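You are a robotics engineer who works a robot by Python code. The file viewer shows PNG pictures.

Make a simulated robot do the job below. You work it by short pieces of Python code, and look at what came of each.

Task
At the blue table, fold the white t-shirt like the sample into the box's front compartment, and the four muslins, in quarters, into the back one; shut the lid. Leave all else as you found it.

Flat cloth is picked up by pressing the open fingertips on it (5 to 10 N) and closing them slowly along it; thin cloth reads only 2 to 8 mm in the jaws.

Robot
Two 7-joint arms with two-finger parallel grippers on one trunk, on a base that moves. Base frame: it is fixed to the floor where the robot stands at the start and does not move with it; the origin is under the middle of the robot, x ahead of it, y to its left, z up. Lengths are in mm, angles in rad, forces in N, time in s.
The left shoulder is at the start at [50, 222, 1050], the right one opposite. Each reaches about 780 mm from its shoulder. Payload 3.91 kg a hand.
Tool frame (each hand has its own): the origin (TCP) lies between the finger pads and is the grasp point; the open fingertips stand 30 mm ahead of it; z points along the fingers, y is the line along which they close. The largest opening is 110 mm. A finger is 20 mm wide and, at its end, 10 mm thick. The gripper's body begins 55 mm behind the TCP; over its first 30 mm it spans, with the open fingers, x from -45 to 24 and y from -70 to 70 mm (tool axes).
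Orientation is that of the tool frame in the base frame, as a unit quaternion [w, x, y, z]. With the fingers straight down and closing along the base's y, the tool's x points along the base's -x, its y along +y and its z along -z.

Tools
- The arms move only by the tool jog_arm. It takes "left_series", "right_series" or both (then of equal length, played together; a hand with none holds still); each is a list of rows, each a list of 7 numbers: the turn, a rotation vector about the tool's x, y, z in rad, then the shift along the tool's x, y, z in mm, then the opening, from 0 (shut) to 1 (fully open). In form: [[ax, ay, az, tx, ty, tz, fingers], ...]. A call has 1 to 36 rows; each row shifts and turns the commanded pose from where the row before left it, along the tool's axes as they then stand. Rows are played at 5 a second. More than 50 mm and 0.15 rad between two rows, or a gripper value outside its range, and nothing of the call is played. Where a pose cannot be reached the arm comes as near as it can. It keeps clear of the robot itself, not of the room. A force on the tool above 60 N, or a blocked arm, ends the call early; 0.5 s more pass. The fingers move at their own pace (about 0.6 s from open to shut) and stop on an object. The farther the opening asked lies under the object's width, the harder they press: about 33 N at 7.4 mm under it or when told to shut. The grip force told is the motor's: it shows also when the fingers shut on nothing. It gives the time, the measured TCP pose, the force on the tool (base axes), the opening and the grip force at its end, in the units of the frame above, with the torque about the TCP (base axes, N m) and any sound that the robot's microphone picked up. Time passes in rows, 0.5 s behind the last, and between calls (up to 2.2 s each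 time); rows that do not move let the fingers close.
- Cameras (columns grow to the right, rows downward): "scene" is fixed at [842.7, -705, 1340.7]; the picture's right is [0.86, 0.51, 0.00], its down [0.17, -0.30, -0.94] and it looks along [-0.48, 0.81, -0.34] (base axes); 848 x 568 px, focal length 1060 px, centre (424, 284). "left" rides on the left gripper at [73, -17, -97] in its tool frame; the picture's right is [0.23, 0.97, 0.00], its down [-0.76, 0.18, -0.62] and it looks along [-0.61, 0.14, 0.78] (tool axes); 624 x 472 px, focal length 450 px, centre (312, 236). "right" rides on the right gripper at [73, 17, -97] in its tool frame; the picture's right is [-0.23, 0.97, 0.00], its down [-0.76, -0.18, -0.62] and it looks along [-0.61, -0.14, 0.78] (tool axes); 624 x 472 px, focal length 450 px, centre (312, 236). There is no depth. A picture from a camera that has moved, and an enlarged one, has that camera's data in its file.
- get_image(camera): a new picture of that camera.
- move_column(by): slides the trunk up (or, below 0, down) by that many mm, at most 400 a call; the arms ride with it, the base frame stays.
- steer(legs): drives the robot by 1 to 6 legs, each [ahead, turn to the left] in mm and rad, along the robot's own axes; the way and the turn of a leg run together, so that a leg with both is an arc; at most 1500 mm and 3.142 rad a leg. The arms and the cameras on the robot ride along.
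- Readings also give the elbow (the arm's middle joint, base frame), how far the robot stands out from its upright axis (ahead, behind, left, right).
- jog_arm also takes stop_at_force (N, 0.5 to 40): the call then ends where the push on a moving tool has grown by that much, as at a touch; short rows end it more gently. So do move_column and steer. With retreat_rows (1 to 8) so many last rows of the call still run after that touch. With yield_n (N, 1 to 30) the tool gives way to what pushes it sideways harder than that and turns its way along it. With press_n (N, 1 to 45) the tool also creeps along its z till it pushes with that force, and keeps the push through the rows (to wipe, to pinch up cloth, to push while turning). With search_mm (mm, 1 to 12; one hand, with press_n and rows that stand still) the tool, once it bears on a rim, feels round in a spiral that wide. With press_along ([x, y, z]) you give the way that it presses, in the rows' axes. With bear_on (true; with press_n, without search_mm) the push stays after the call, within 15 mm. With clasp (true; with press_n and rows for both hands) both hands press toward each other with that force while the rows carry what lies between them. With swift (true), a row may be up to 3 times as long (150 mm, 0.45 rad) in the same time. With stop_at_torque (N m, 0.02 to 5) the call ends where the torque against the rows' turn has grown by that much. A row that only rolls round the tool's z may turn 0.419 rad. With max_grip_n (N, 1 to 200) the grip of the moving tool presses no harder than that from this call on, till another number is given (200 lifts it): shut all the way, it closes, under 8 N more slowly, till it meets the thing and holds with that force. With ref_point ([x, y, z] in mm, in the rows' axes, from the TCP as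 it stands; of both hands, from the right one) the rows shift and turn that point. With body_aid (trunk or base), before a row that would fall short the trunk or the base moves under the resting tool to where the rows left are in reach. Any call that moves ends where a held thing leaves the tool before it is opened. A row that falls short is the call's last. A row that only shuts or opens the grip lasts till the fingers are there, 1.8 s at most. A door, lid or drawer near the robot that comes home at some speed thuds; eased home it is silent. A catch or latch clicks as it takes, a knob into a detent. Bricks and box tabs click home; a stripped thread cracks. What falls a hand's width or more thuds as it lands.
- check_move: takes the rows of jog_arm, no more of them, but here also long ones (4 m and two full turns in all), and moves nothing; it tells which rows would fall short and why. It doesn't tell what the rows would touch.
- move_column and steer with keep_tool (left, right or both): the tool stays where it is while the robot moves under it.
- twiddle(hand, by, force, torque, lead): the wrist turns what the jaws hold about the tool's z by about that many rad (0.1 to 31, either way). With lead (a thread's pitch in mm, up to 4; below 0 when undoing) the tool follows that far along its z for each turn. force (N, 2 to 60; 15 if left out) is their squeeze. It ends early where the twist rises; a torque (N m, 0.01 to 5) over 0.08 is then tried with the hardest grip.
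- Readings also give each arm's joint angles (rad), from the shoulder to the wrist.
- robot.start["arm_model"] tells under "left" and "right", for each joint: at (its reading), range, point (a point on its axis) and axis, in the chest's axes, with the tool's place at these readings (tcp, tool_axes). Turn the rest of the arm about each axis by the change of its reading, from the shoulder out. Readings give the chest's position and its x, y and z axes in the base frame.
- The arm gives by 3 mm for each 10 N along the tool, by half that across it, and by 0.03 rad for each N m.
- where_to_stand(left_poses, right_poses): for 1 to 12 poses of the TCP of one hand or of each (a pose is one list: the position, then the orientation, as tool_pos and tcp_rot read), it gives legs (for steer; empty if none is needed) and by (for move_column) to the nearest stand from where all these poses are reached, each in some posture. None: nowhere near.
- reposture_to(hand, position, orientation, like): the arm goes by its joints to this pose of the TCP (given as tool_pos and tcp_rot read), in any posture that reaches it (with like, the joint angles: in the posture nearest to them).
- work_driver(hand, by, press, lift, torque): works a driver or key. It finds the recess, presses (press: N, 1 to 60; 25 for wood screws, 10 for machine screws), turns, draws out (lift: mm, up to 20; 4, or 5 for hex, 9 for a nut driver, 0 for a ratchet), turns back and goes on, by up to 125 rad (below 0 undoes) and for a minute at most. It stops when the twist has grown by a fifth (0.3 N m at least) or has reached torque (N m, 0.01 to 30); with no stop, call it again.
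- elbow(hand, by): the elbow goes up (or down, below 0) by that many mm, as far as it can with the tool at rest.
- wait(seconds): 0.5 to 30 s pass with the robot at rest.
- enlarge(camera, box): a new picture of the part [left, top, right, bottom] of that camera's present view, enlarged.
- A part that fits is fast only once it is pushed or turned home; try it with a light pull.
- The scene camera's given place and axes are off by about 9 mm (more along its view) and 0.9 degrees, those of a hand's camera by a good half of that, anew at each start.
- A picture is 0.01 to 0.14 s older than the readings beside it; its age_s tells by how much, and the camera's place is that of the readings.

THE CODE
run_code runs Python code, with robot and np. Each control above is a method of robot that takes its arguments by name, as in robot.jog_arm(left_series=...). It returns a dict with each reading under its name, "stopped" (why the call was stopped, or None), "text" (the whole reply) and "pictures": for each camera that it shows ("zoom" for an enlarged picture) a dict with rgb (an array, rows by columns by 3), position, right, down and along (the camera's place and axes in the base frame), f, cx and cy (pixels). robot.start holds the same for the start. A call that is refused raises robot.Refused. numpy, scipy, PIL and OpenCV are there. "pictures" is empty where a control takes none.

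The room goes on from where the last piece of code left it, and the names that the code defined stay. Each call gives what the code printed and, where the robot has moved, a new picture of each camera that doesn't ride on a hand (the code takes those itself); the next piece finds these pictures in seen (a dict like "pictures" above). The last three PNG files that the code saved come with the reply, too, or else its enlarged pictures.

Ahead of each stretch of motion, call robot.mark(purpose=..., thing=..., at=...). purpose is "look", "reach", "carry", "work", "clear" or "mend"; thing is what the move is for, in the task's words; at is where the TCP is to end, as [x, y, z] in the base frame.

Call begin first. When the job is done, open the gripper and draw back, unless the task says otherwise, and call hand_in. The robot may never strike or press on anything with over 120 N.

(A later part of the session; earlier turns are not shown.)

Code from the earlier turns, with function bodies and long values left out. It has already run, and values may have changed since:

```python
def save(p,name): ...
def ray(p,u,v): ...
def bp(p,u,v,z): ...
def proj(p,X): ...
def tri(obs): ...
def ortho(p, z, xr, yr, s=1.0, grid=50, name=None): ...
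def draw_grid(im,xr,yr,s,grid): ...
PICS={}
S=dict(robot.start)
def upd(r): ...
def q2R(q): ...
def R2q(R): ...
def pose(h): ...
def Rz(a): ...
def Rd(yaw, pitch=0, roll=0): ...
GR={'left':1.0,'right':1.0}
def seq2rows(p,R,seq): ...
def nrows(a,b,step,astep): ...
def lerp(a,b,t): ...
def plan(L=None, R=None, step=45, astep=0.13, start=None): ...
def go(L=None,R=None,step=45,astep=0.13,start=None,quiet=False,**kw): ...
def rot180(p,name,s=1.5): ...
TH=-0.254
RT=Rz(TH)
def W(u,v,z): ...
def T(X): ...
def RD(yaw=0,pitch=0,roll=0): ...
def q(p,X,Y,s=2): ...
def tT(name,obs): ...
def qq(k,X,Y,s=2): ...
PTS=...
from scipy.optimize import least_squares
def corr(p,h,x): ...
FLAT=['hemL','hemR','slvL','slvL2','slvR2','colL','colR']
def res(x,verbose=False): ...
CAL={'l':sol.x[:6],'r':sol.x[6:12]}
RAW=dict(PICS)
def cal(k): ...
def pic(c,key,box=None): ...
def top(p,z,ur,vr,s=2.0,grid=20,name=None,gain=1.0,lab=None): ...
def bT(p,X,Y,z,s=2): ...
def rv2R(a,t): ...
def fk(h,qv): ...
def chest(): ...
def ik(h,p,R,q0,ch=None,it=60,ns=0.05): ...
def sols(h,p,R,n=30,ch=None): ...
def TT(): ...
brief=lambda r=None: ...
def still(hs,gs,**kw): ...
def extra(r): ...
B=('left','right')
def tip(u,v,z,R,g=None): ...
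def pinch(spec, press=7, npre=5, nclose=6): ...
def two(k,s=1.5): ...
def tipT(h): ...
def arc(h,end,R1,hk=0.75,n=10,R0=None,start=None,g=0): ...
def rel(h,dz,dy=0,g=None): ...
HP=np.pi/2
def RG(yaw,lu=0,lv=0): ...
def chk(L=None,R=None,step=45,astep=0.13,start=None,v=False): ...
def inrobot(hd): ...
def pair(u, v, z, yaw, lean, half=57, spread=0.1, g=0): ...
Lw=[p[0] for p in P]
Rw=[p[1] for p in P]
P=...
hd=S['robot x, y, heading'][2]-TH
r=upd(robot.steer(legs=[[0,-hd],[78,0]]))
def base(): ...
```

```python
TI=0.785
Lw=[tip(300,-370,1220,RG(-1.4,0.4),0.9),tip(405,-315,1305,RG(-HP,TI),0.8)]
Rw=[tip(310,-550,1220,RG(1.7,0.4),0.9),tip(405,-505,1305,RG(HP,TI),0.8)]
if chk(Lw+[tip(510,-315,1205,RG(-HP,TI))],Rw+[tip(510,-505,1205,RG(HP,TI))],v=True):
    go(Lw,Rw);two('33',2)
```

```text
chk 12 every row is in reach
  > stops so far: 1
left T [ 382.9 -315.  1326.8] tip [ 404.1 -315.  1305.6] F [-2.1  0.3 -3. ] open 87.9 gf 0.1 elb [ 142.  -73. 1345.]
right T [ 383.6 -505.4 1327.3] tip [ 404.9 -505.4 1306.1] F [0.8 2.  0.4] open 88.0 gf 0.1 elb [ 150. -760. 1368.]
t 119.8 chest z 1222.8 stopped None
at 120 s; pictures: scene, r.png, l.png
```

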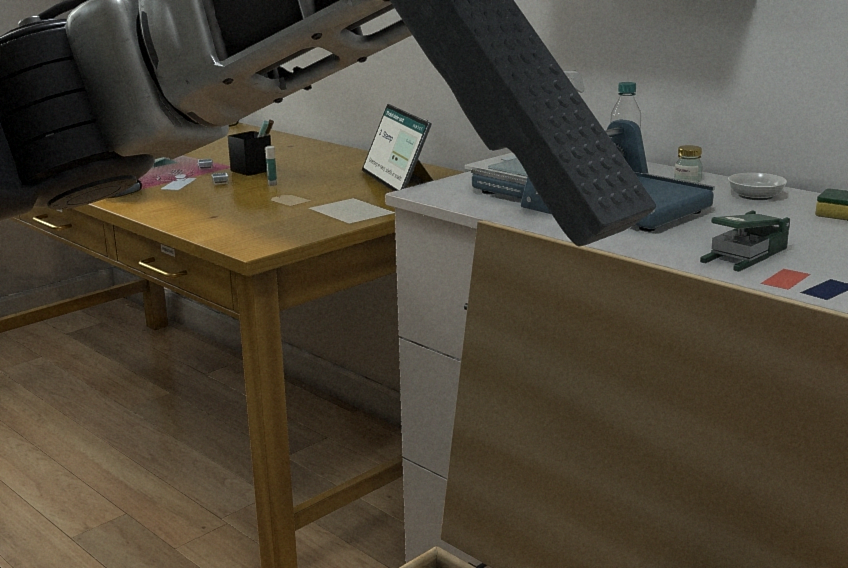

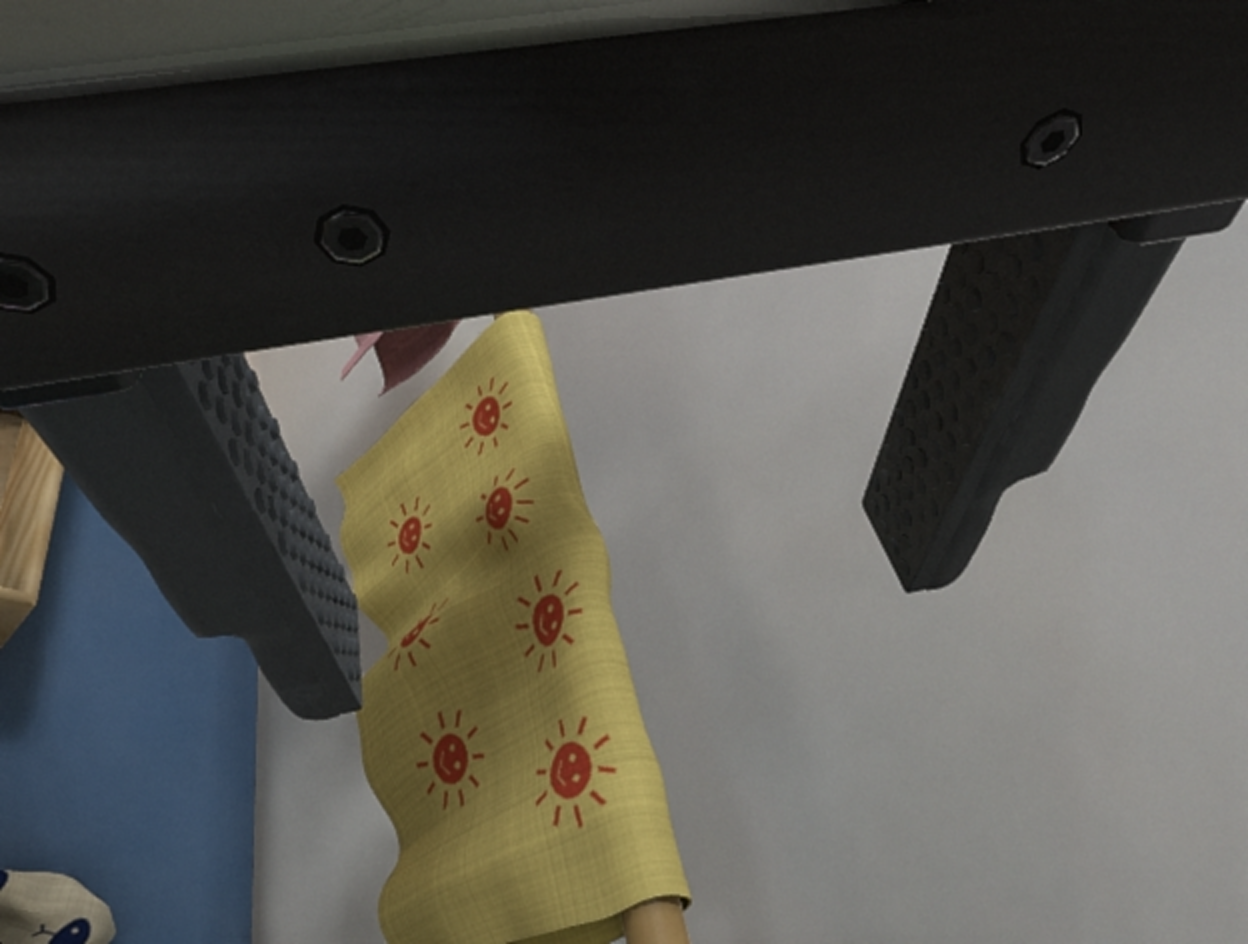

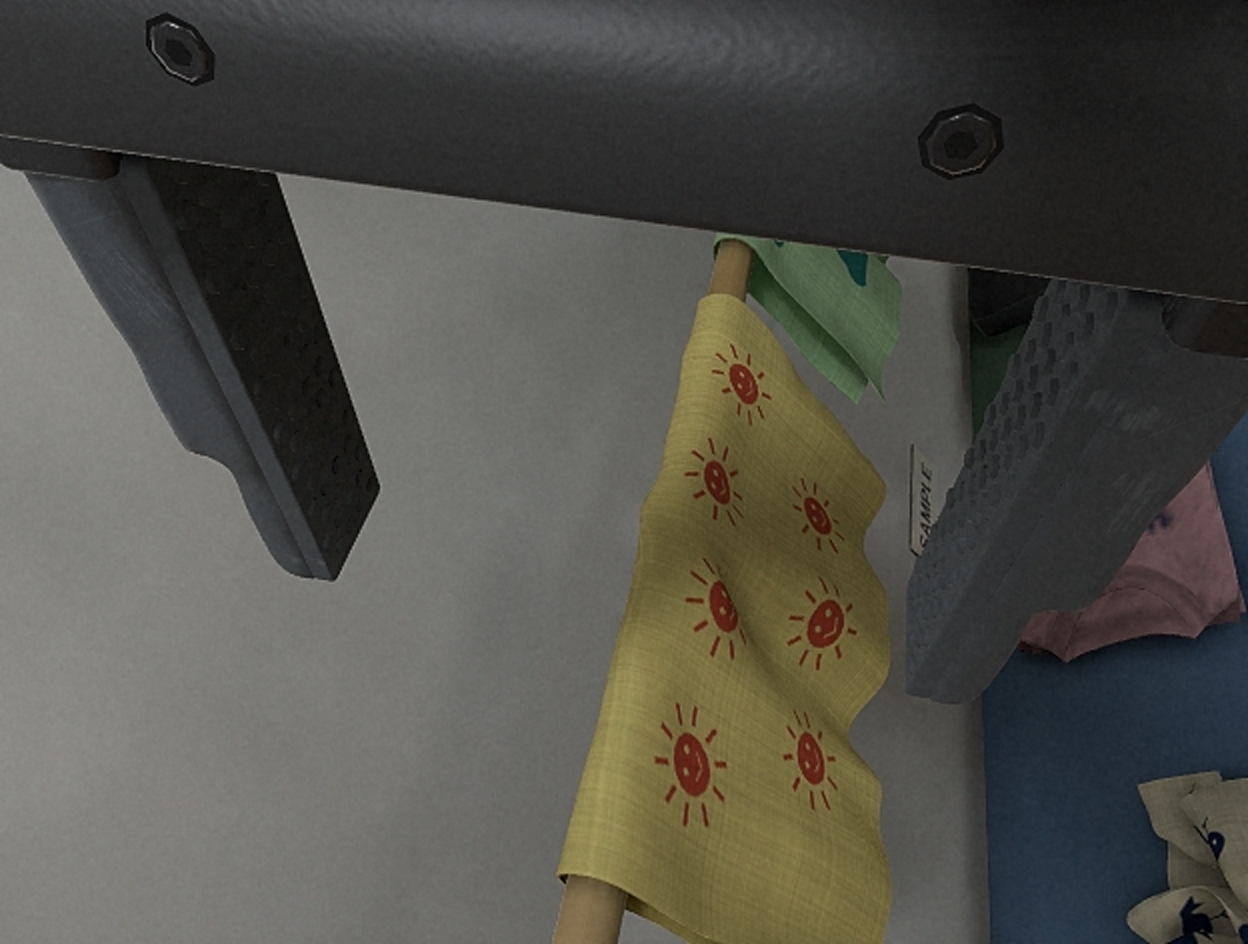

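```python
def extra(r):
    for l in r['text'].split('\n'):
        if l and not l.startswith(('t:','left_','right_','trunk travel','robot x','stands out','chest','stops so far')) and 'joints allow' not in l: print('  >',l)
P=PICS
sil=[q(P['r33'],626,930),q(P['r33'],687,930),q(P['l33'],557,925),q(P['l33'],621,925),q(P['l33'],714,270),q(P['l33'],748,280),
     q(P['r7'],520,487),q(P['r7'],520,515),q(P['r7'],1085,464),q(P['r7'],1085,496),q(P['r6'],545,411),q(P['r6'],545,432),q(P['r6'],220,435),q(P['r6'],220,454),q(P['r6'],935,382),q(P['r6'],935,407)]
def rres(x):
    out=[]
    a=np.array([x[3],1,x[4]]);a/=np.linalg.norm(a)
    for p,u,v in sil:
        o=T(p['position']);d=ray(p,u,v)@RT;n=np.cross(d,a);n/=np.linalg.norm(n)
        out.append(abs((np.array([x[0],-400,x[1]])-o)@n)-x[2])
    return np.r_[out,x[3]*100,x[4]*300]
s=least_squares(rres,[497,1217,9,0,0]);print(s.x,s.x[3:]*1000,s.fun)
RAIL=s.x
def onplane(p,X,Y,u0,s=2):
    _,a,b=q(p,X,Y,s);o=T(p['position']);d=ray(p,a,b)@RT;return o+d*(u0-o[0])/d[0]
def onz(p,X,Y,z0,s=2): return bT(p,X,Y,z0,s)
print('yellow top L',onz(P['l33'],595,875,RAIL[1]+8),onz(P['r33'],515,311,RAIL[1]+8),'R',onz(P['r33'],660,897,RAIL[1]+8),onz(P['l33'],722,294,RAIL[1]+8))
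tT('yellow BL front',[q(P['r33'],337,480),q(P['r6'],280,582),q(P['l7'],647,277)])
tT('yellow BR front',[q(P['l33'],882,478),q(P['r6'],528,555),q(P['r7'],501,671)])
tT('yellow BR back',[q(P['r6'],544,562),q(P['r7'],523,678)])
tT('pink BR front',[q(P['r33'],341,380),q(P['r7'],105,682),q(P['l7'],523,238)])
tT('pink BR back',[q(P['r33'],379,397),q(P['r7'],130,662),q(P['l7'],540,214)])
tT('green BL front',[q(P['l33'],885,400),q(P['r6'],581,559),q(P['r7'],569,683)])
print('green BL back',[onplane(P['l33'],857,404,u) for u in(495,505,515)])
tT('green BR front',[q(P['r6'],895,548),q(P['r7'],1005,682)])
tT('green BR back',[q(P['r6'],913,551),q(P['r7'],1025,686)])
for nm,a,b in[('sun1',(486,415),(692,766)),('sun2',(498,508),(722,606)),('sun3',(548,620),(716,482)),('sun4',(571,770),(743,383)),('sun5',(410,535),(810,758)),('sun7',(450,759),(817,515))]:
    tT(nm,[q(P['r33'],*a),q(P['l33'],*b)])
```

```text
[ 492.46 1220.19    7.55    0.01   -0.  ] [ 6.35 -0.06] [ 1.37 -1.32  0.49  0.04  1.21 -1.24  0.14 -0.41 -1.12  0.33  0.17 -0.34 -0.39  0.33  0.83 -0.1   0.63 -0.02]
yellow top L [ 486.05 -300.24 1228.19] [ 482.55 -303.07 1228.19] R [ 484.4  -526.71 1228.19] [ 487.01 -527.01 1228.19]
yellow BL front [ 480. -298. 1103.] [(-0.7, 1.9), (-0.3, -1.0), (-1.1, 0.4)]
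yellow BR front [ 486. -512. 1118.] [(3.8, 2.2), (0.3, -0.9), (1.0, -1.9)]
yellow BR back [ 503. -518. 1106.] [(-0.2, -0.0), (0.3, 0.1)]
pink BR front [ 479. -241. 1113.] [(-1.4, 1.6), (-0.4, -0.4), (-0.7, -1.5)]
pink BR back [ 499. -243. 1115.] [(-0.7, 1.8), (-0.5, -1.4), (-0.8, 0.5)]
green BL front [ 481. -556. 1118.] [(-1.2, -0.6), (-0.1, 0.2), (-0.3, 0.8)]
green BL back [array([ 495.  , -557.18, 1122.7 ]), array([ 505.  , -573.9 , 1109.01]), array([ 515.  , -590.63, 1095.32])]
green BR front [ 482. -778. 1119.] [(-0.7, 0.5), (0.9, -0.6)]
green BR back [ 492. -789. 1112.] [(-0.1, 0.1), (0.1, -0.1)]
sun1 [ 483. -339. 1202.] [(-1.4, 0.2), (-1.9, -0.4)]
sun2 [ 478. -389. 1206.] [(-2.3, 0.4), (-2.5, -0.5)]
sun3 [ 484. -437. 1213.] [(-2.5, 0.6), (-2.3, -0.4)]
sun4 [ 481. -486. 1212.] [(-2.1, 0.5), (-1.6, -0.3)]
sun5 [ 481. -363. 1151.] [(-1.6, 0.2), (-2.0, -0.3)]
sun7 [ 482. -460. 1158.] [(-2.0, 0.4), (-1.7, -0.2)]
at 120 s; pictures: none, as the robot has not moved
```

```python
def disp(p,X,s=2):
    uv=proj(p,X);H,Wd=np.asarray(p['rgb']).shape[:2];return np.array([(Wd-uv[...,0])*s,(H-uv[...,1])*s]).T
for h,k in(('left','l33'),('right','r33')):
    p,R=pose(h);op=S[h+'_opening']
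    for y in(-1,1):
        for x in(-10,10):
            X=p+R@np.array([x,y*op/2,30]);print(h,x,y,disp(P[k],X).round(0),disp(RAW[k],X).round(0))
rot180(pic('left','tmpl',[400,160,480,240]),'z1.png',1.2);rot180(pic('right','tmpr',[140,165,220,245]),'z2.png',1.2)
print(PICS['tmpl']['f'],PICS['tmpl']['cx'],PICS['tmpl']['cy'],np.asarray(PICS['tmpl']['rgb']).shape)
```

```text
left -10 -1 [902. 586.] [895. 599.]
left 10 -1 [899. 700.] [889. 713.]
left -10 1 [387. 492.] [387. 501.]
left 10 1 [340. 589.] [339. 597.]
right -10 -1 [865. 502.] [855. 500.]
right 10 -1 [912. 595.] [902. 596.]
right -10 1 [374. 598.] [347. 600.]
right 10 1 [381. 708.] [352. 714.]
Traceback (most recent call last):
  File "code59", line 9, in <module>
    rot180(pic('left','tmpl',[400,160,480,240]),'z1.png',1.2);rot180(pic('right','tmpr',[140,165,220,245]),'z2.png',1.2)
           ~~~^^^^^^^^^^^^^^^^^^^^^^^^^^^^^^^^^
  File "code19", line 10, in pic
    RAW[key]=p;PICS[key]=cal(key);return PICS[key]
                         ~~~^^^^^
  File "code19", line 4, in cal
    def cal(k): return corr(RAW[k],k[0],CAL[k[0]])
                                        ~~~^^^^^^
KeyError: 't'
at 120 s; pictures: 190_zoom.png
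```

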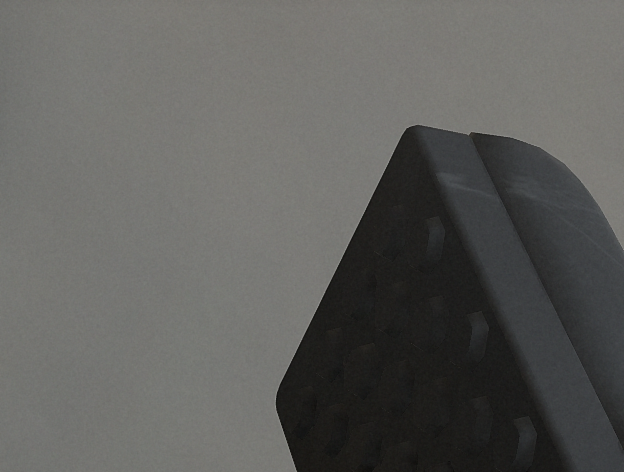

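```python
for nm,a,b in[('sun1',(486,415),(692,766)),('sun2',(498,508),(722,606)),('sun3',(548,620),(716,482)),('sun4',(571,770),(743,383)),('sun5',(410,535),(810,758)),('sun7',(450,759),(817,515))]:
    PTS[nm]=[qq('r33',*a),qq('l33',*b)]
for nm,a,b in[('sun1',(295,463),None),('sun2',(347,458),(263,544)),('sun3',(406,444),(339,526)),('sun4',(467,441),(418,527)),('sun5',(335,525),None),('sun7',(447,512),(394,615))]:
    PTS[nm]+=[qq('r6',*a)]+([qq('r7',*b)] if b else [])
PTS['colR']=[x for x in PTS['colR'] if x[0]!='l2']+[qq('r9',752,679)];PTS['colL']+=[qq('r9',525,729)]
PTS['mfar']+=[qq('r9',503,458),qq('r32',812,651,1.5),qq('l32',236,412,1.5),qq('r28',911,458,1.5),qq('r23',875,353,1.5)]
for k in('tabNR','boxFR','boxFL','boxNR','boxNL','divL','divR'): PTS.pop(k)
TAB=['tabFL','tabFR'];names=list(PTS)
X0=np.array([tri([(PICS[k],u,v) for k,u,v in PTS[n]])[0] for n in names])
FING=[('l33','left',-1,1,380,488),('l33','left',1,1,333,580),('l33','left',1,-1,907,692),('l33','left',-1,-1,908,578),
      ('r33','right',-1,-1,863,502),('r33','right',1,-1,908,590),('r33','right',1,1,361,708),('r33','right',-1,1,358,597)]
PO={h:pose(h) for h in B}
def res(x,verbose=False):
    c={'l':x[:6],'r':x[6:12]};zt=x[12];X=x[16:].reshape(-1,3);a,b,cc=x[13:16]
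    P={k:corr(RAW[k],k[0],c[k[0]]) for k in set(k for n in names for k,_,_ in PTS[n])}
    out=[x[:3]/.008,x[3:6]/4,x[6:9]/.008,x[9:12]/4,[a/1,b/1.5,cc/1,(zt-780)/1]]
    for k,h,sx,sy,u,v in FING:
        p,R=PO[h];e=(disp(P[k],p+R@np.array([sx*(10-a),sy*(44+b),30-cc]))-[u,v])/2;out.append(e/1.0)
        if verbose: print(k,e.round(1))
    for n,Xi in zip(names,X):
        e=np.array([proj(P[k],Xi)-[u,v] for k,u,v in PTS[n]]);out.append(e.ravel()/.8)
        if n in FLAT: out.append([(Xi[2]-zt-2)/1.5])
        if n in TAB: out.append([(Xi[2]-zt)/1])
        if verbose: print(n,T(Xi).round(1),np.abs(e).max().round(1))
    return np.concatenate(out)
sol=least_squares(res,np.r_[CAL['l'],CAL['r'],780,0,1,0,X0.ravel()],loss='soft_l1',x_scale=np.r_[[.01]*3,[4]*3,[.01]*3,[4]*3,[4]*4,[4]*X0.size])
res(sol.x,True);print(sol.x[:3]*57.3,sol.x[3:6],sol.x[6:9]*57.3,sol.x[9:12],sol.x[12:16])
CAL={'l':sol.x[:6],'r':sol.x[6:12]}
RAW.pop('tmpl')
for k in RAW:
    if k[0] in 'lr': PICS[k]=cal(k)
sil=[q(P['r33'],626,930),q(P['r33'],687,930),q(P['l33'],557,925),q(P['l33'],621,925),q(P['l33'],714,270),q(P['l33'],748,280),
     q(P['r7'],520,487),q(P['r7'],520,515),q(P['r7'],1085,464),q(P['r7'],1085,496),q(P['r6'],545,411),q(P['r6'],545,432),q(P['r6'],220,435),q(P['r6'],220,454),q(P['r6'],935,382),q(P['r6'],935,407)]
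s=least_squares(rres,[497,1217,9,0,0]);print(s.x,s.x[3:]*1000,s.fun);RAIL=s.x
```

```text
l33 [-0.3 -1.2]
l33 [ 0.  -0.1]
l33 [-0.5  0.1]
l33 [0.  1.5]
r33 [-0.3 -1. ]
r33 [0.  0.8]
r33 [ 0.7 -0.4]
r33 [-0.9  0.9]
hemL [  14.4 -405.6  781.7] 0.9
hemR [  13.  -675.5  782.2] 0.8
slvL [ 276.6 -325.   782.5] 1.1
slvL2 [ 203.4 -370.5  782.6] 1.0
slvR2 [ 201.4 -713.8  781.9] 1.5
colL [ 370.6 -495.8  782. ] 1.1
colR [ 370.1 -589.4  782.4] 1.0
tabFL [613.9  -5.7 779.1] 1.3
tabFR [ 609.  -833.   780.1] 0.2
mtip [ 356.6 -438.6  788. ] 1.6
mfar [ 509.2 -509.   781.6] 0.8
yBL [ 481.2 -298.4 1102.3] 1.4
pBR [ 481.8 -240.9 1112.8] 0.1
gBL [ 478.1 -559.1 1119. ] 0.1
sun1 [ 484.  -338.6 1202.7] 0.4
sun2 [ 478.6 -388.9 1206. ] 0.6
sun3 [ 484.1 -437.  1213.1] 0.6
sun4 [ 481.7 -486.4 1211.9] 0.4
sun5 [ 481.9 -363.  1151.4] 0.6
sun7 [ 482.7 -459.3 1158.6] 0.5
[-0.4  -0.91  0.4 ] [ 2.91 -3.36  1.22] [-0.02 -0.02 -0.11] [ 1.49  0.6  -4.45] [779.99   0.21   0.87   1.09]
[ 492.58 1220.08    7.56    0.      0.  ] [3.9  0.39] [-0.22  0.28  0.22  0.31 -0.1   0.11  0.24 -0.53 -1.16  0.39  0.14 -0.32 -0.35  0.26  0.74  0.    0.39  0.12]
at 120 s; pictures: none, as the robot has not moved
```

```python
def railtip(h,v,depth,off,g,ti=TI):
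    a=np.array([np.sin(ti),0,-np.cos(ti)]);n=np.array([np.cos(ti),0,np.sin(ti)])
    c=np.array([RAIL[0]+RAIL[3]*(v+400),v,RAIL[1]])+a*depth+n*off
    return tip(*c,RG(-HP if h=='left' else HP,ti),g)
def railpos(h,ti=TI):
    t=tipT(h);d=t-np.array([RAIL[0]+RAIL[3]*(t[1]+400),t[1],RAIL[1]])
    return round(float(d@[np.sin(ti),0,-np.cos(ti)]),1),round(float(d@[np.cos(ti),0,np.sin(ti)]),1)
robot.mark(purpose='reach',thing='yellow muslin',at=list(railtip('right',-514,18,-6,.3)[0]))
go([railtip('left',-314,-35,0,36/110),railtip('left',-314,7,0,36/110)],[railtip('right',-514,-35,-5,36/110),railtip('right',-514,19,-6,36/110)],step=[35,18])
print([railpos(h) for h in B]);two('34')
```

```text
left T [ 477.  -313.5 1236. ] tip [ 498.3 -313.5 1214.9] F [-1.7 -0.5 -2.2] open 35.9 gf 0.0 elb [ 171.  -92. 1298.]
right T [ 480.1 -513.7 1222.7] tip [ 501.3 -513.7 1201.5] F [0.3 2.7 1.8] open 36.1 gf 0.0 elb [ 182. -746. 1307.]
t 121.9 chest z 1222.0 stopped None
[(7.5, 0.1), (19.6, -6.7)]
at 122 s; pictures: scene, r.png, l.png
```

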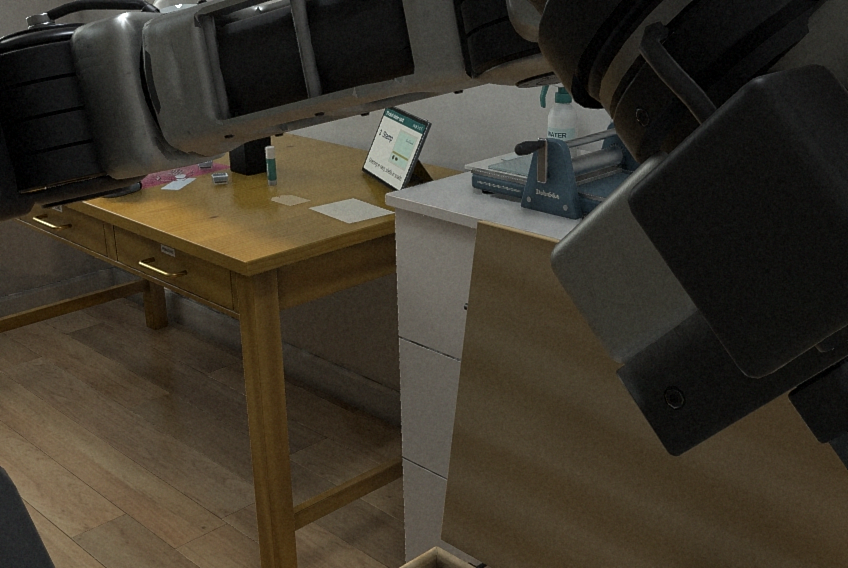

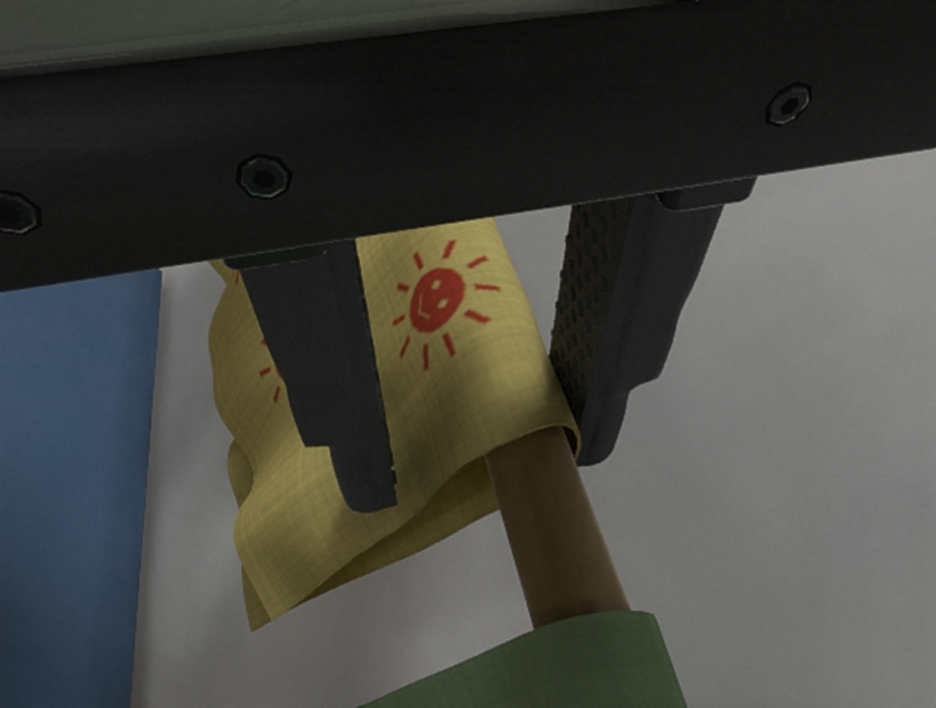

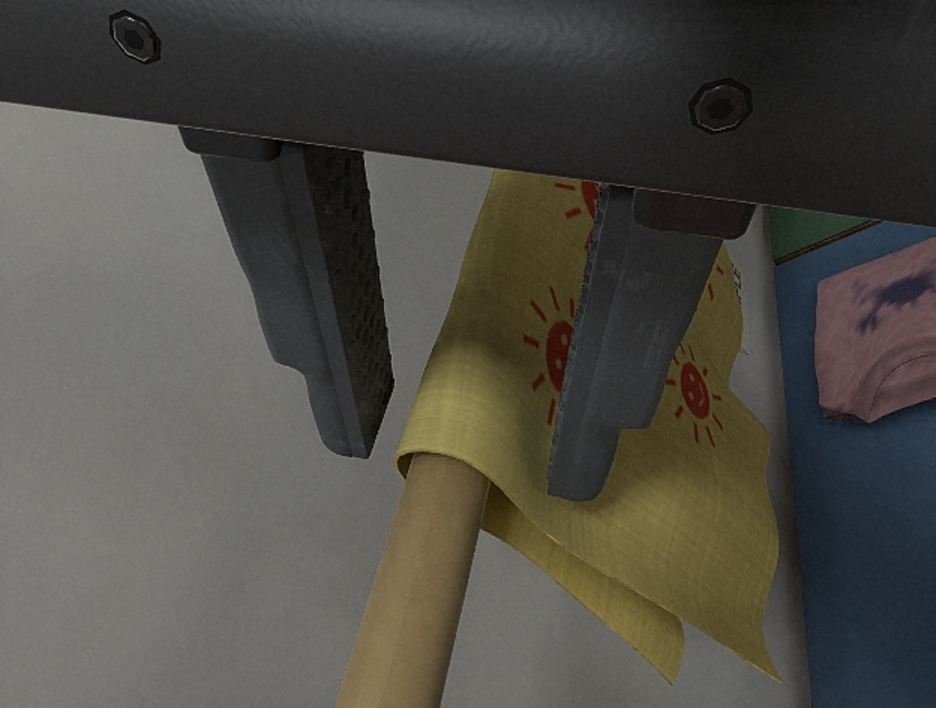

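```python
print('L front',[onplane(P['l34'],780,682,u,1.5) for u in(481,)],'back',[onplane(P['l34'],673,684,u,1.5) for u in(495,500,505)])
print('R front',[onplane(P['r34'],272,620,u,1.5) for u in(486,491)],'back',[onplane(P['r34'],252,631,u,1.5) for u in(498,503)])
def predrag(h,d,f=4):
    g=GR[h];sg=1 if h=='right' else -1
    n=max(2,int(round(d/3)))
    rows=[[0,0,0,0,0,0,g]]*3+[[0,0,0,0,0,-d/n,g]]*n
    r=upd(robot.jog_arm(**{h+'_series':rows},press_n=f,press_along=[0,sg,0]));extra(r);print(h,railpos(h),S[h+'_contact_force'])
robot.mark(purpose='work',thing='yellow muslin',at=list(railtip('right',-514,7,0,.3)[0]))
predrag('right',12);two('35')
```

```text
L front [array([ 481.  , -297.33, 1112.46])] back [array([ 495.  , -288.66, 1138.49]), array([ 500.  , -291.31, 1130.5 ]), array([ 505.  , -293.95, 1122.51])]
R front [array([ 486.  , -530.2 , 1142.95]), array([ 491.  , -526.96, 1135.39])] back [array([ 498.  , -521.66, 1115.15]), array([ 503.  , -518.39, 1107.11])]
right (7.6, -8.8) [3.8, -0.1, 1.9]
at 125 s; pictures: scene, r.png, l.png
```

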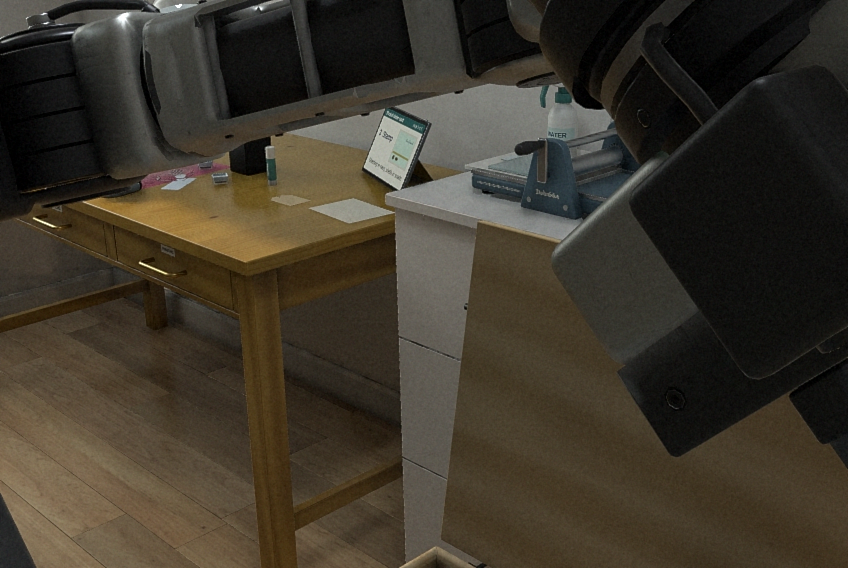

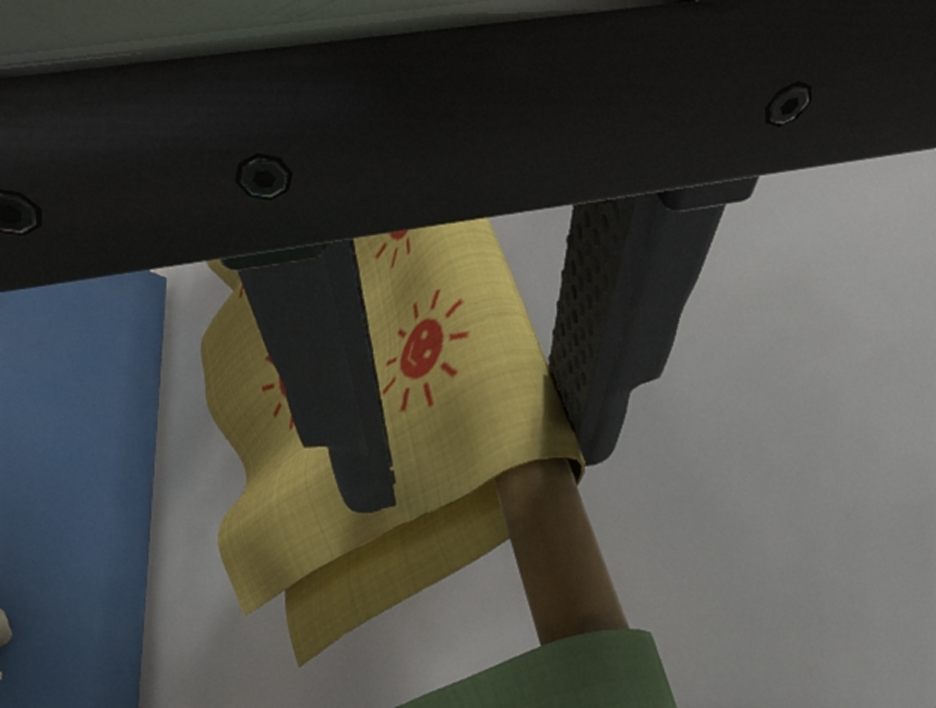

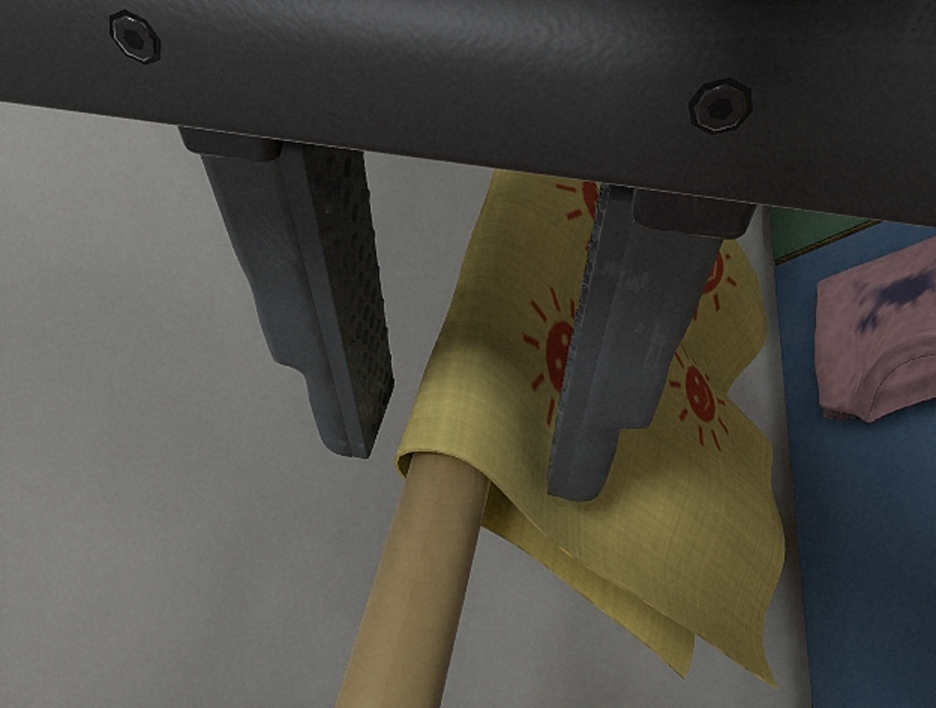

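```python
def railgrab(vL,vR,depth=7):
    go([railtip('left',vL,depth,0.3,26/110),railtip('left',vL,depth,0.3,0),railtip('left',vL,depth,0.3,0),railtip('left',vL,depth,0.3,0)],
       [railtip('right',vR,depth,0.3,26/110),railtip('right',vR,depth,0.3,0),railtip('right',vR,depth,0.3,0),railtip('right',vR,depth,0.3,0)],max_grip_n=5)
    print([railpos(h) for h in B])
def railoff(vL,vR):
    go([railtip('left',vL,-16,0.3,0)],[railtip('right',vR,-16,0.3,0)],step=2.3)
railgrab(-314,-514);two('36')
```

```text
left T [ 476.8 -313.9 1237.2] tip [ 497.9 -313.8 1216. ] F [-1.5 -0.7 -2.5] open 18.2 gf 6.9 elb [ 171.  -93. 1299.]
right T [ 475.4 -513.4 1236.7] tip [ 496.7 -513.5 1215.6] F [0.5 1.9 4.4] open 18.9 gf 6.8 elb [ 180. -746. 1313.]
t 126.7 chest z 1222.0 stopped None
[(6.5, 0.6), (6.4, 0.0)]
at 127 s; pictures: scene, r.png, l.png
```

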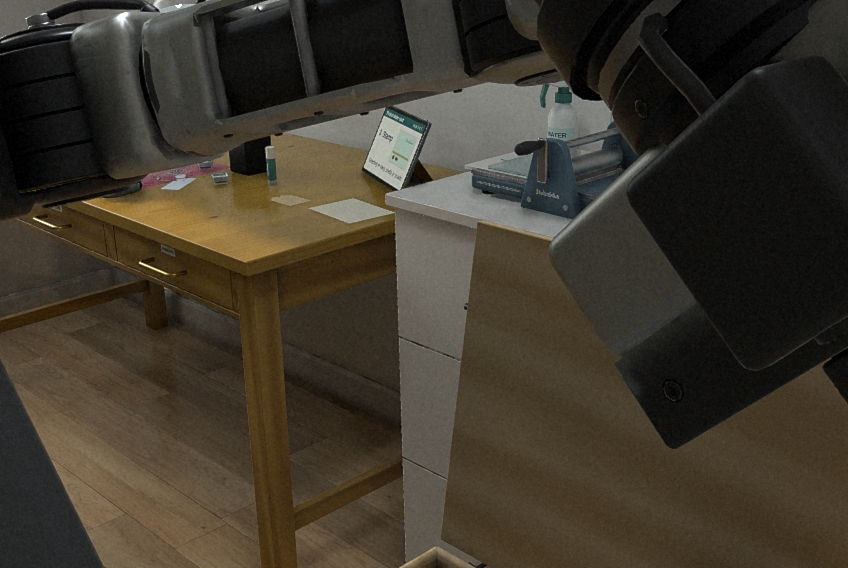

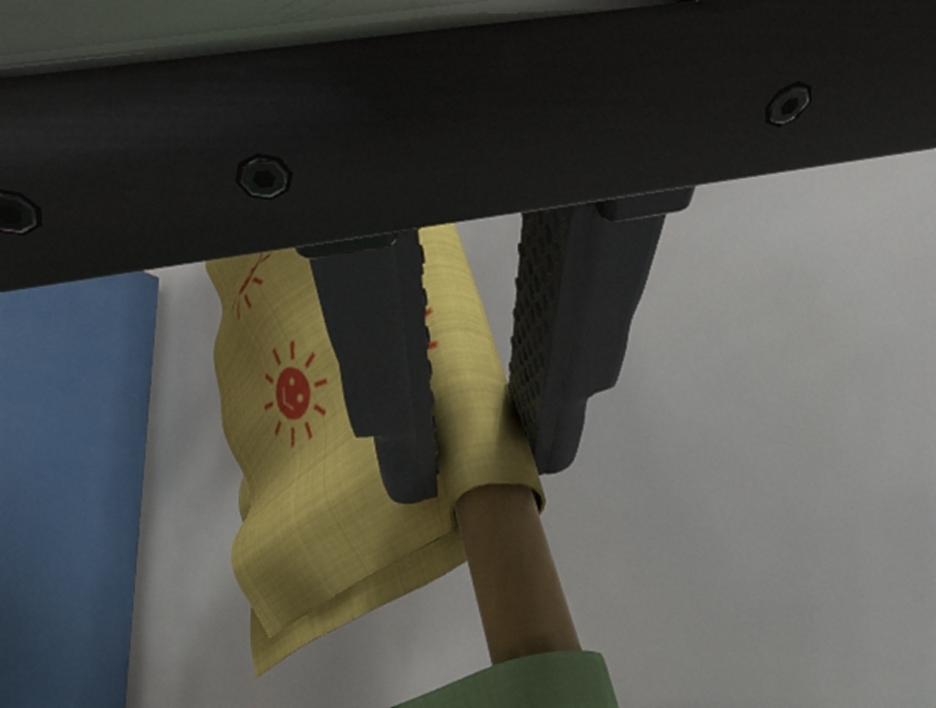

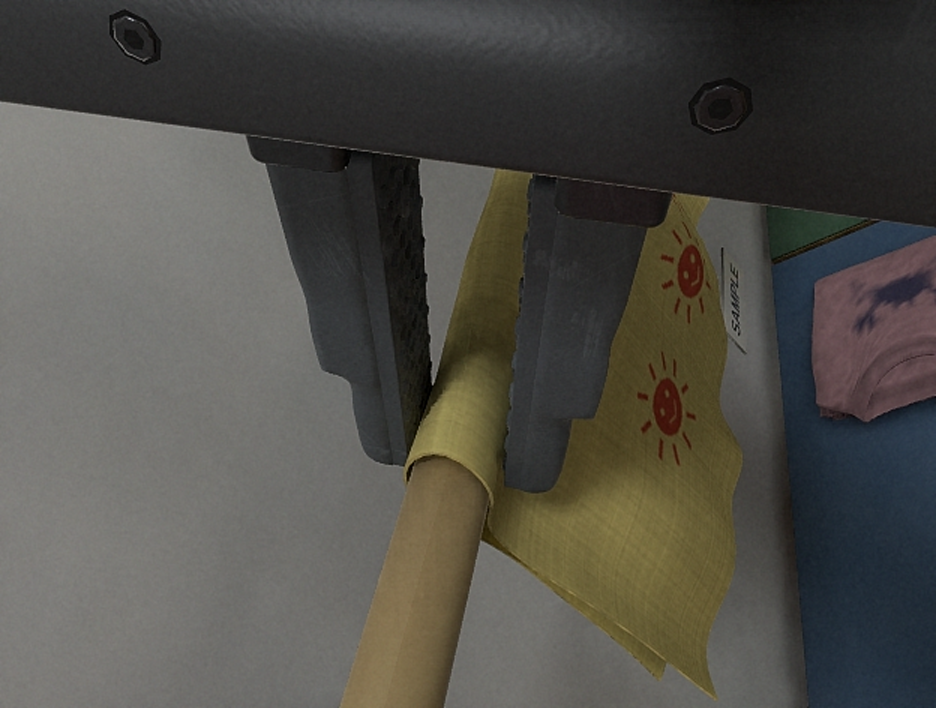

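```python
railoff(-314,-514);two('37')
```

```text
left T [ 461.7 -314.1 1252.7] tip [ 482.9 -314.  1231.5] F [-0.6  0.5 -3.9] open 2.0 gf 24.9 elb [ 166.  -88. 1306.]
right T [ 460.4 -514.6 1251.3] tip [ 481.5 -514.6 1230. ] F [1.2 0.9 1.8] open 9.5 gf 21.4 elb [ 176. -752. 1320.]
t 129.2 chest z 1222.0 stopped None
at 130 s; pictures: scene, r.png, l.png
```

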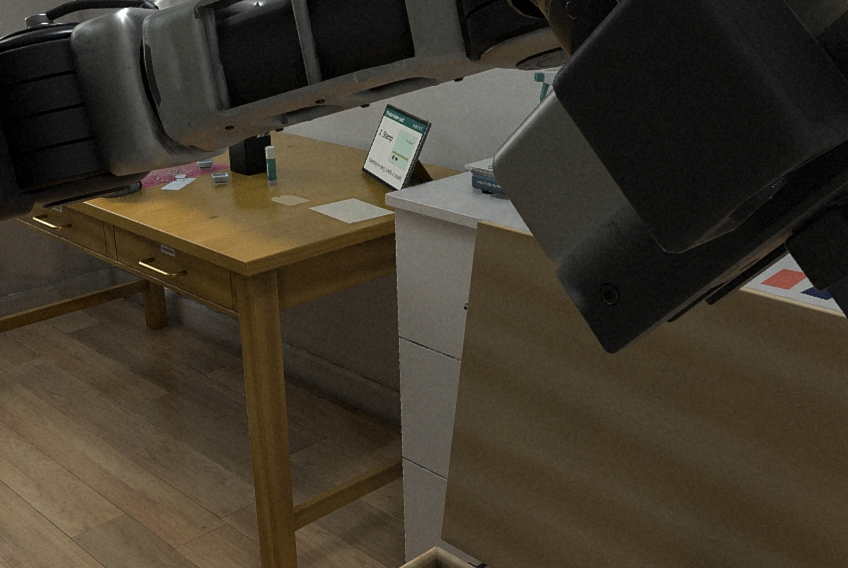

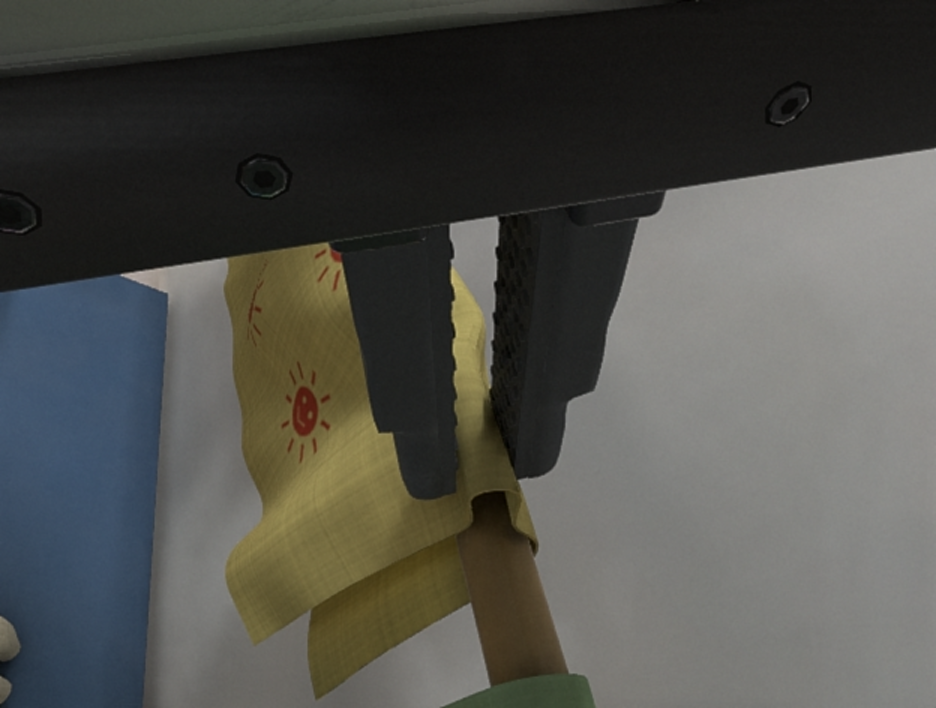

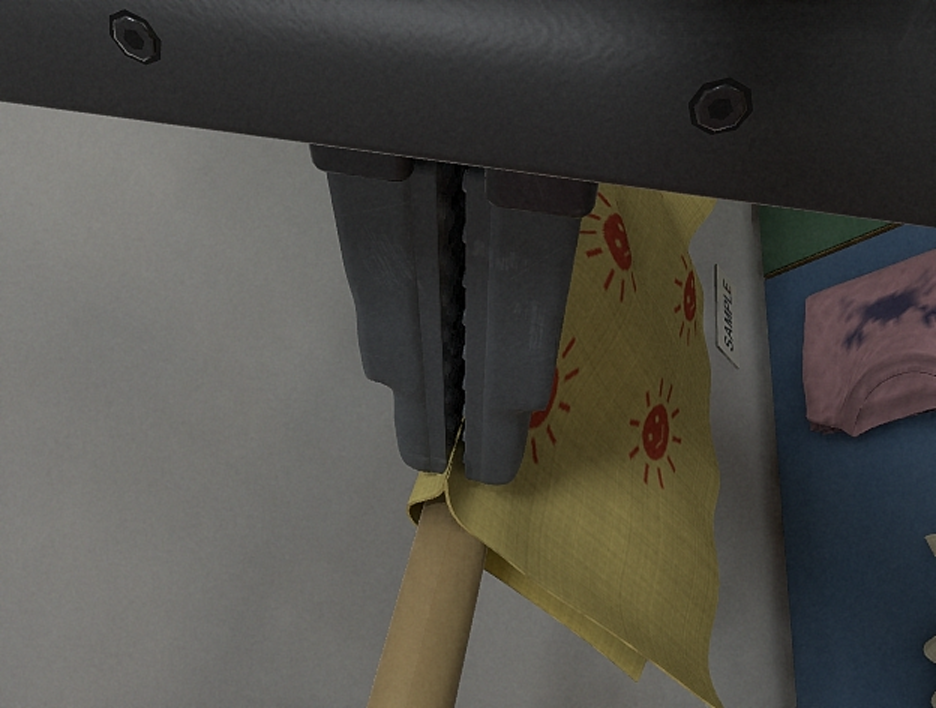

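```python
robot.mark(purpose='carry',thing='yellow muslin',at=list(W(200,-560,815)))
go([railtip('left',-313,-16,0.3,0),railtip('left',-312,-20,0.3,0),railtip('left',-312,-40,3,0)],[railtip('right',-515,-16,0.3,0),railtip('right',-516,-20,0.3,0),railtip('right',-516,-40,3,0)],step=8,max_grip_n=200);two('38')
```

```text
left T [ 445.1 -312.1 1271.9] tip [ 466.3 -312.1 1250.7] F [-1.9  0.  -3.5] open 2.0 gf 33.0 elb [ 160.  -82. 1318.]
right T [ 444.5 -516.6 1271.8] tip [ 465.6 -516.4 1250.5] F [0.9 0.2 1.9] open 8.3 gf 33.6 elb [ 170. -758. 1330.]
t 131.6 chest z 1222.4 stopped None
at 133 s; pictures: scene, r.png, l.png
```

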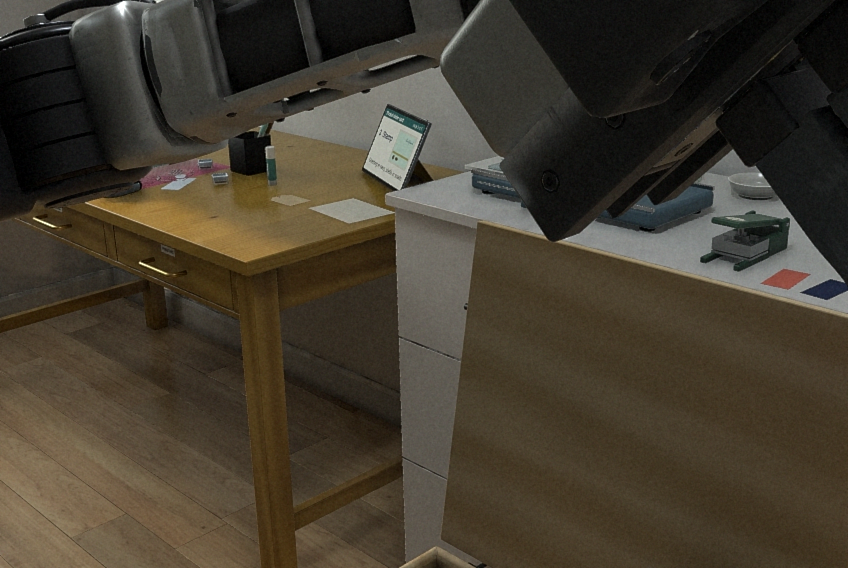

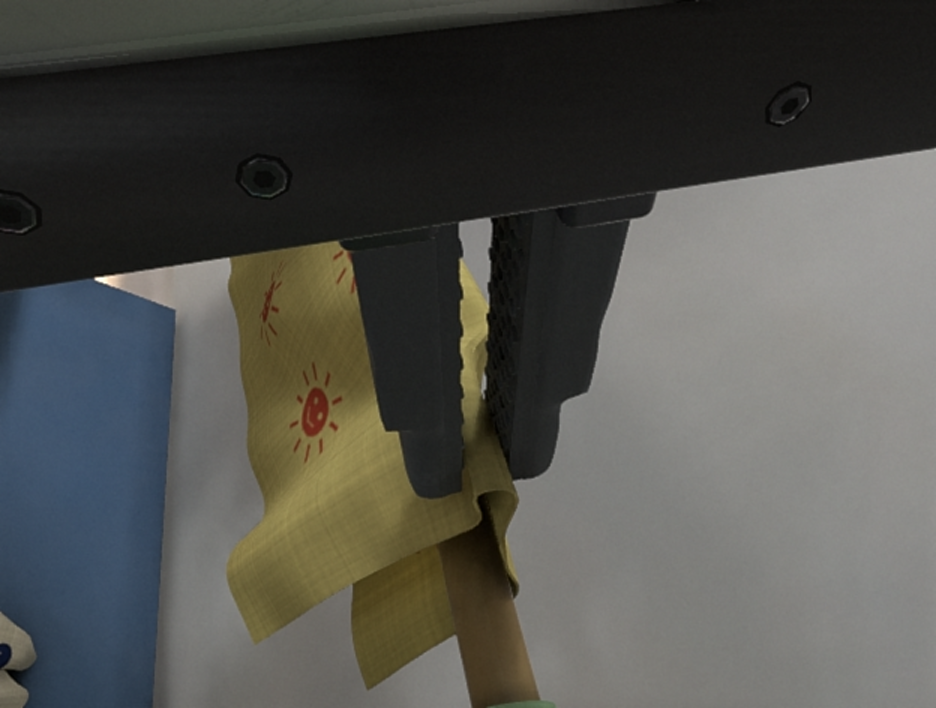

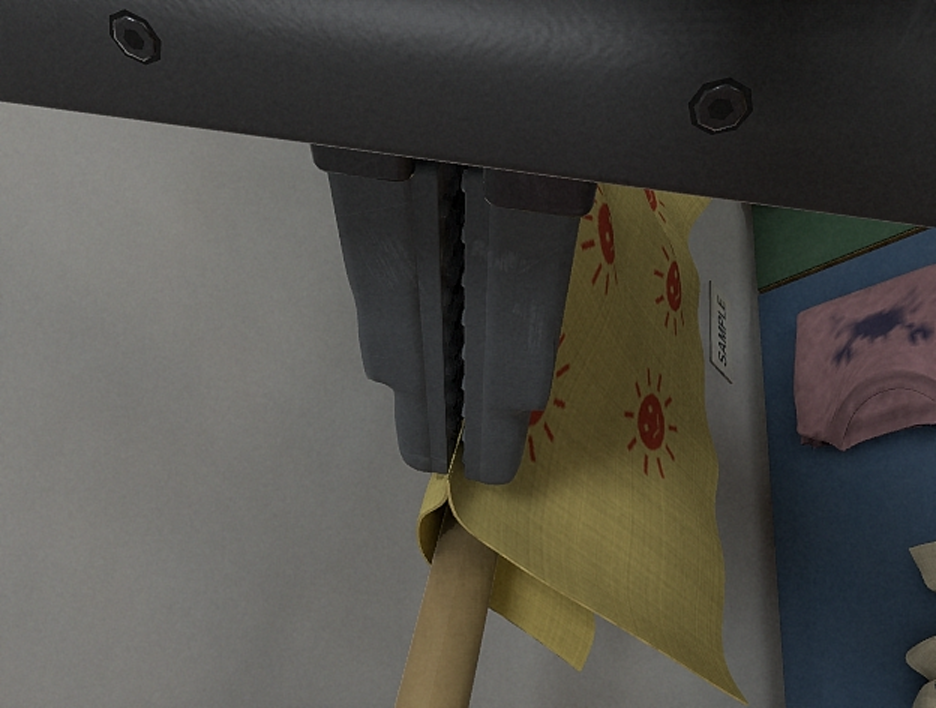

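```python
def mp(u,vc,z,lean,half=102,g=0,yaw=0): return pair(u,vc,z,yaw,lean,half,0,g)
def gop(P,**kw): return go([p[0] for p in P],[p[1] for p in P],**kw)
def chkp(P,**kw): return chk([p[0] for p in P],[p[1] for p in P],**kw)
Pp=[mp(440,-414,1295,TI),mp(385,-414,1315,TI),mp(330,-430,1260,0.7),mp(300,-470,1050,0.55),mp(300,-480,935,0.5)]
if chkp(Pp+[mp(190,-480,790,0.55)],v=True):
    gop(Pp,step=[25,30,40,45,35]);two('39')
```

```text
chk 19 every row is in reach
left T [ 285.4 -380.5  960.6] tip [ 299.6 -380.5  934.2] F [-0.6 -0.9 -1.4] open 2.0 gf 33.2 elb [ 183.  -98. 1190.]
right T [ 285.4 -582.4  961.8] tip [ 299.6 -582.6  935.4] F [2.3 1.8 1.5] open 8.5 gf 32.6 elb [ 134. -854. 1200.]
t 136.9 chest z 1222.2 stopped None
at 137 s; pictures: scene, r.png, l.png
```

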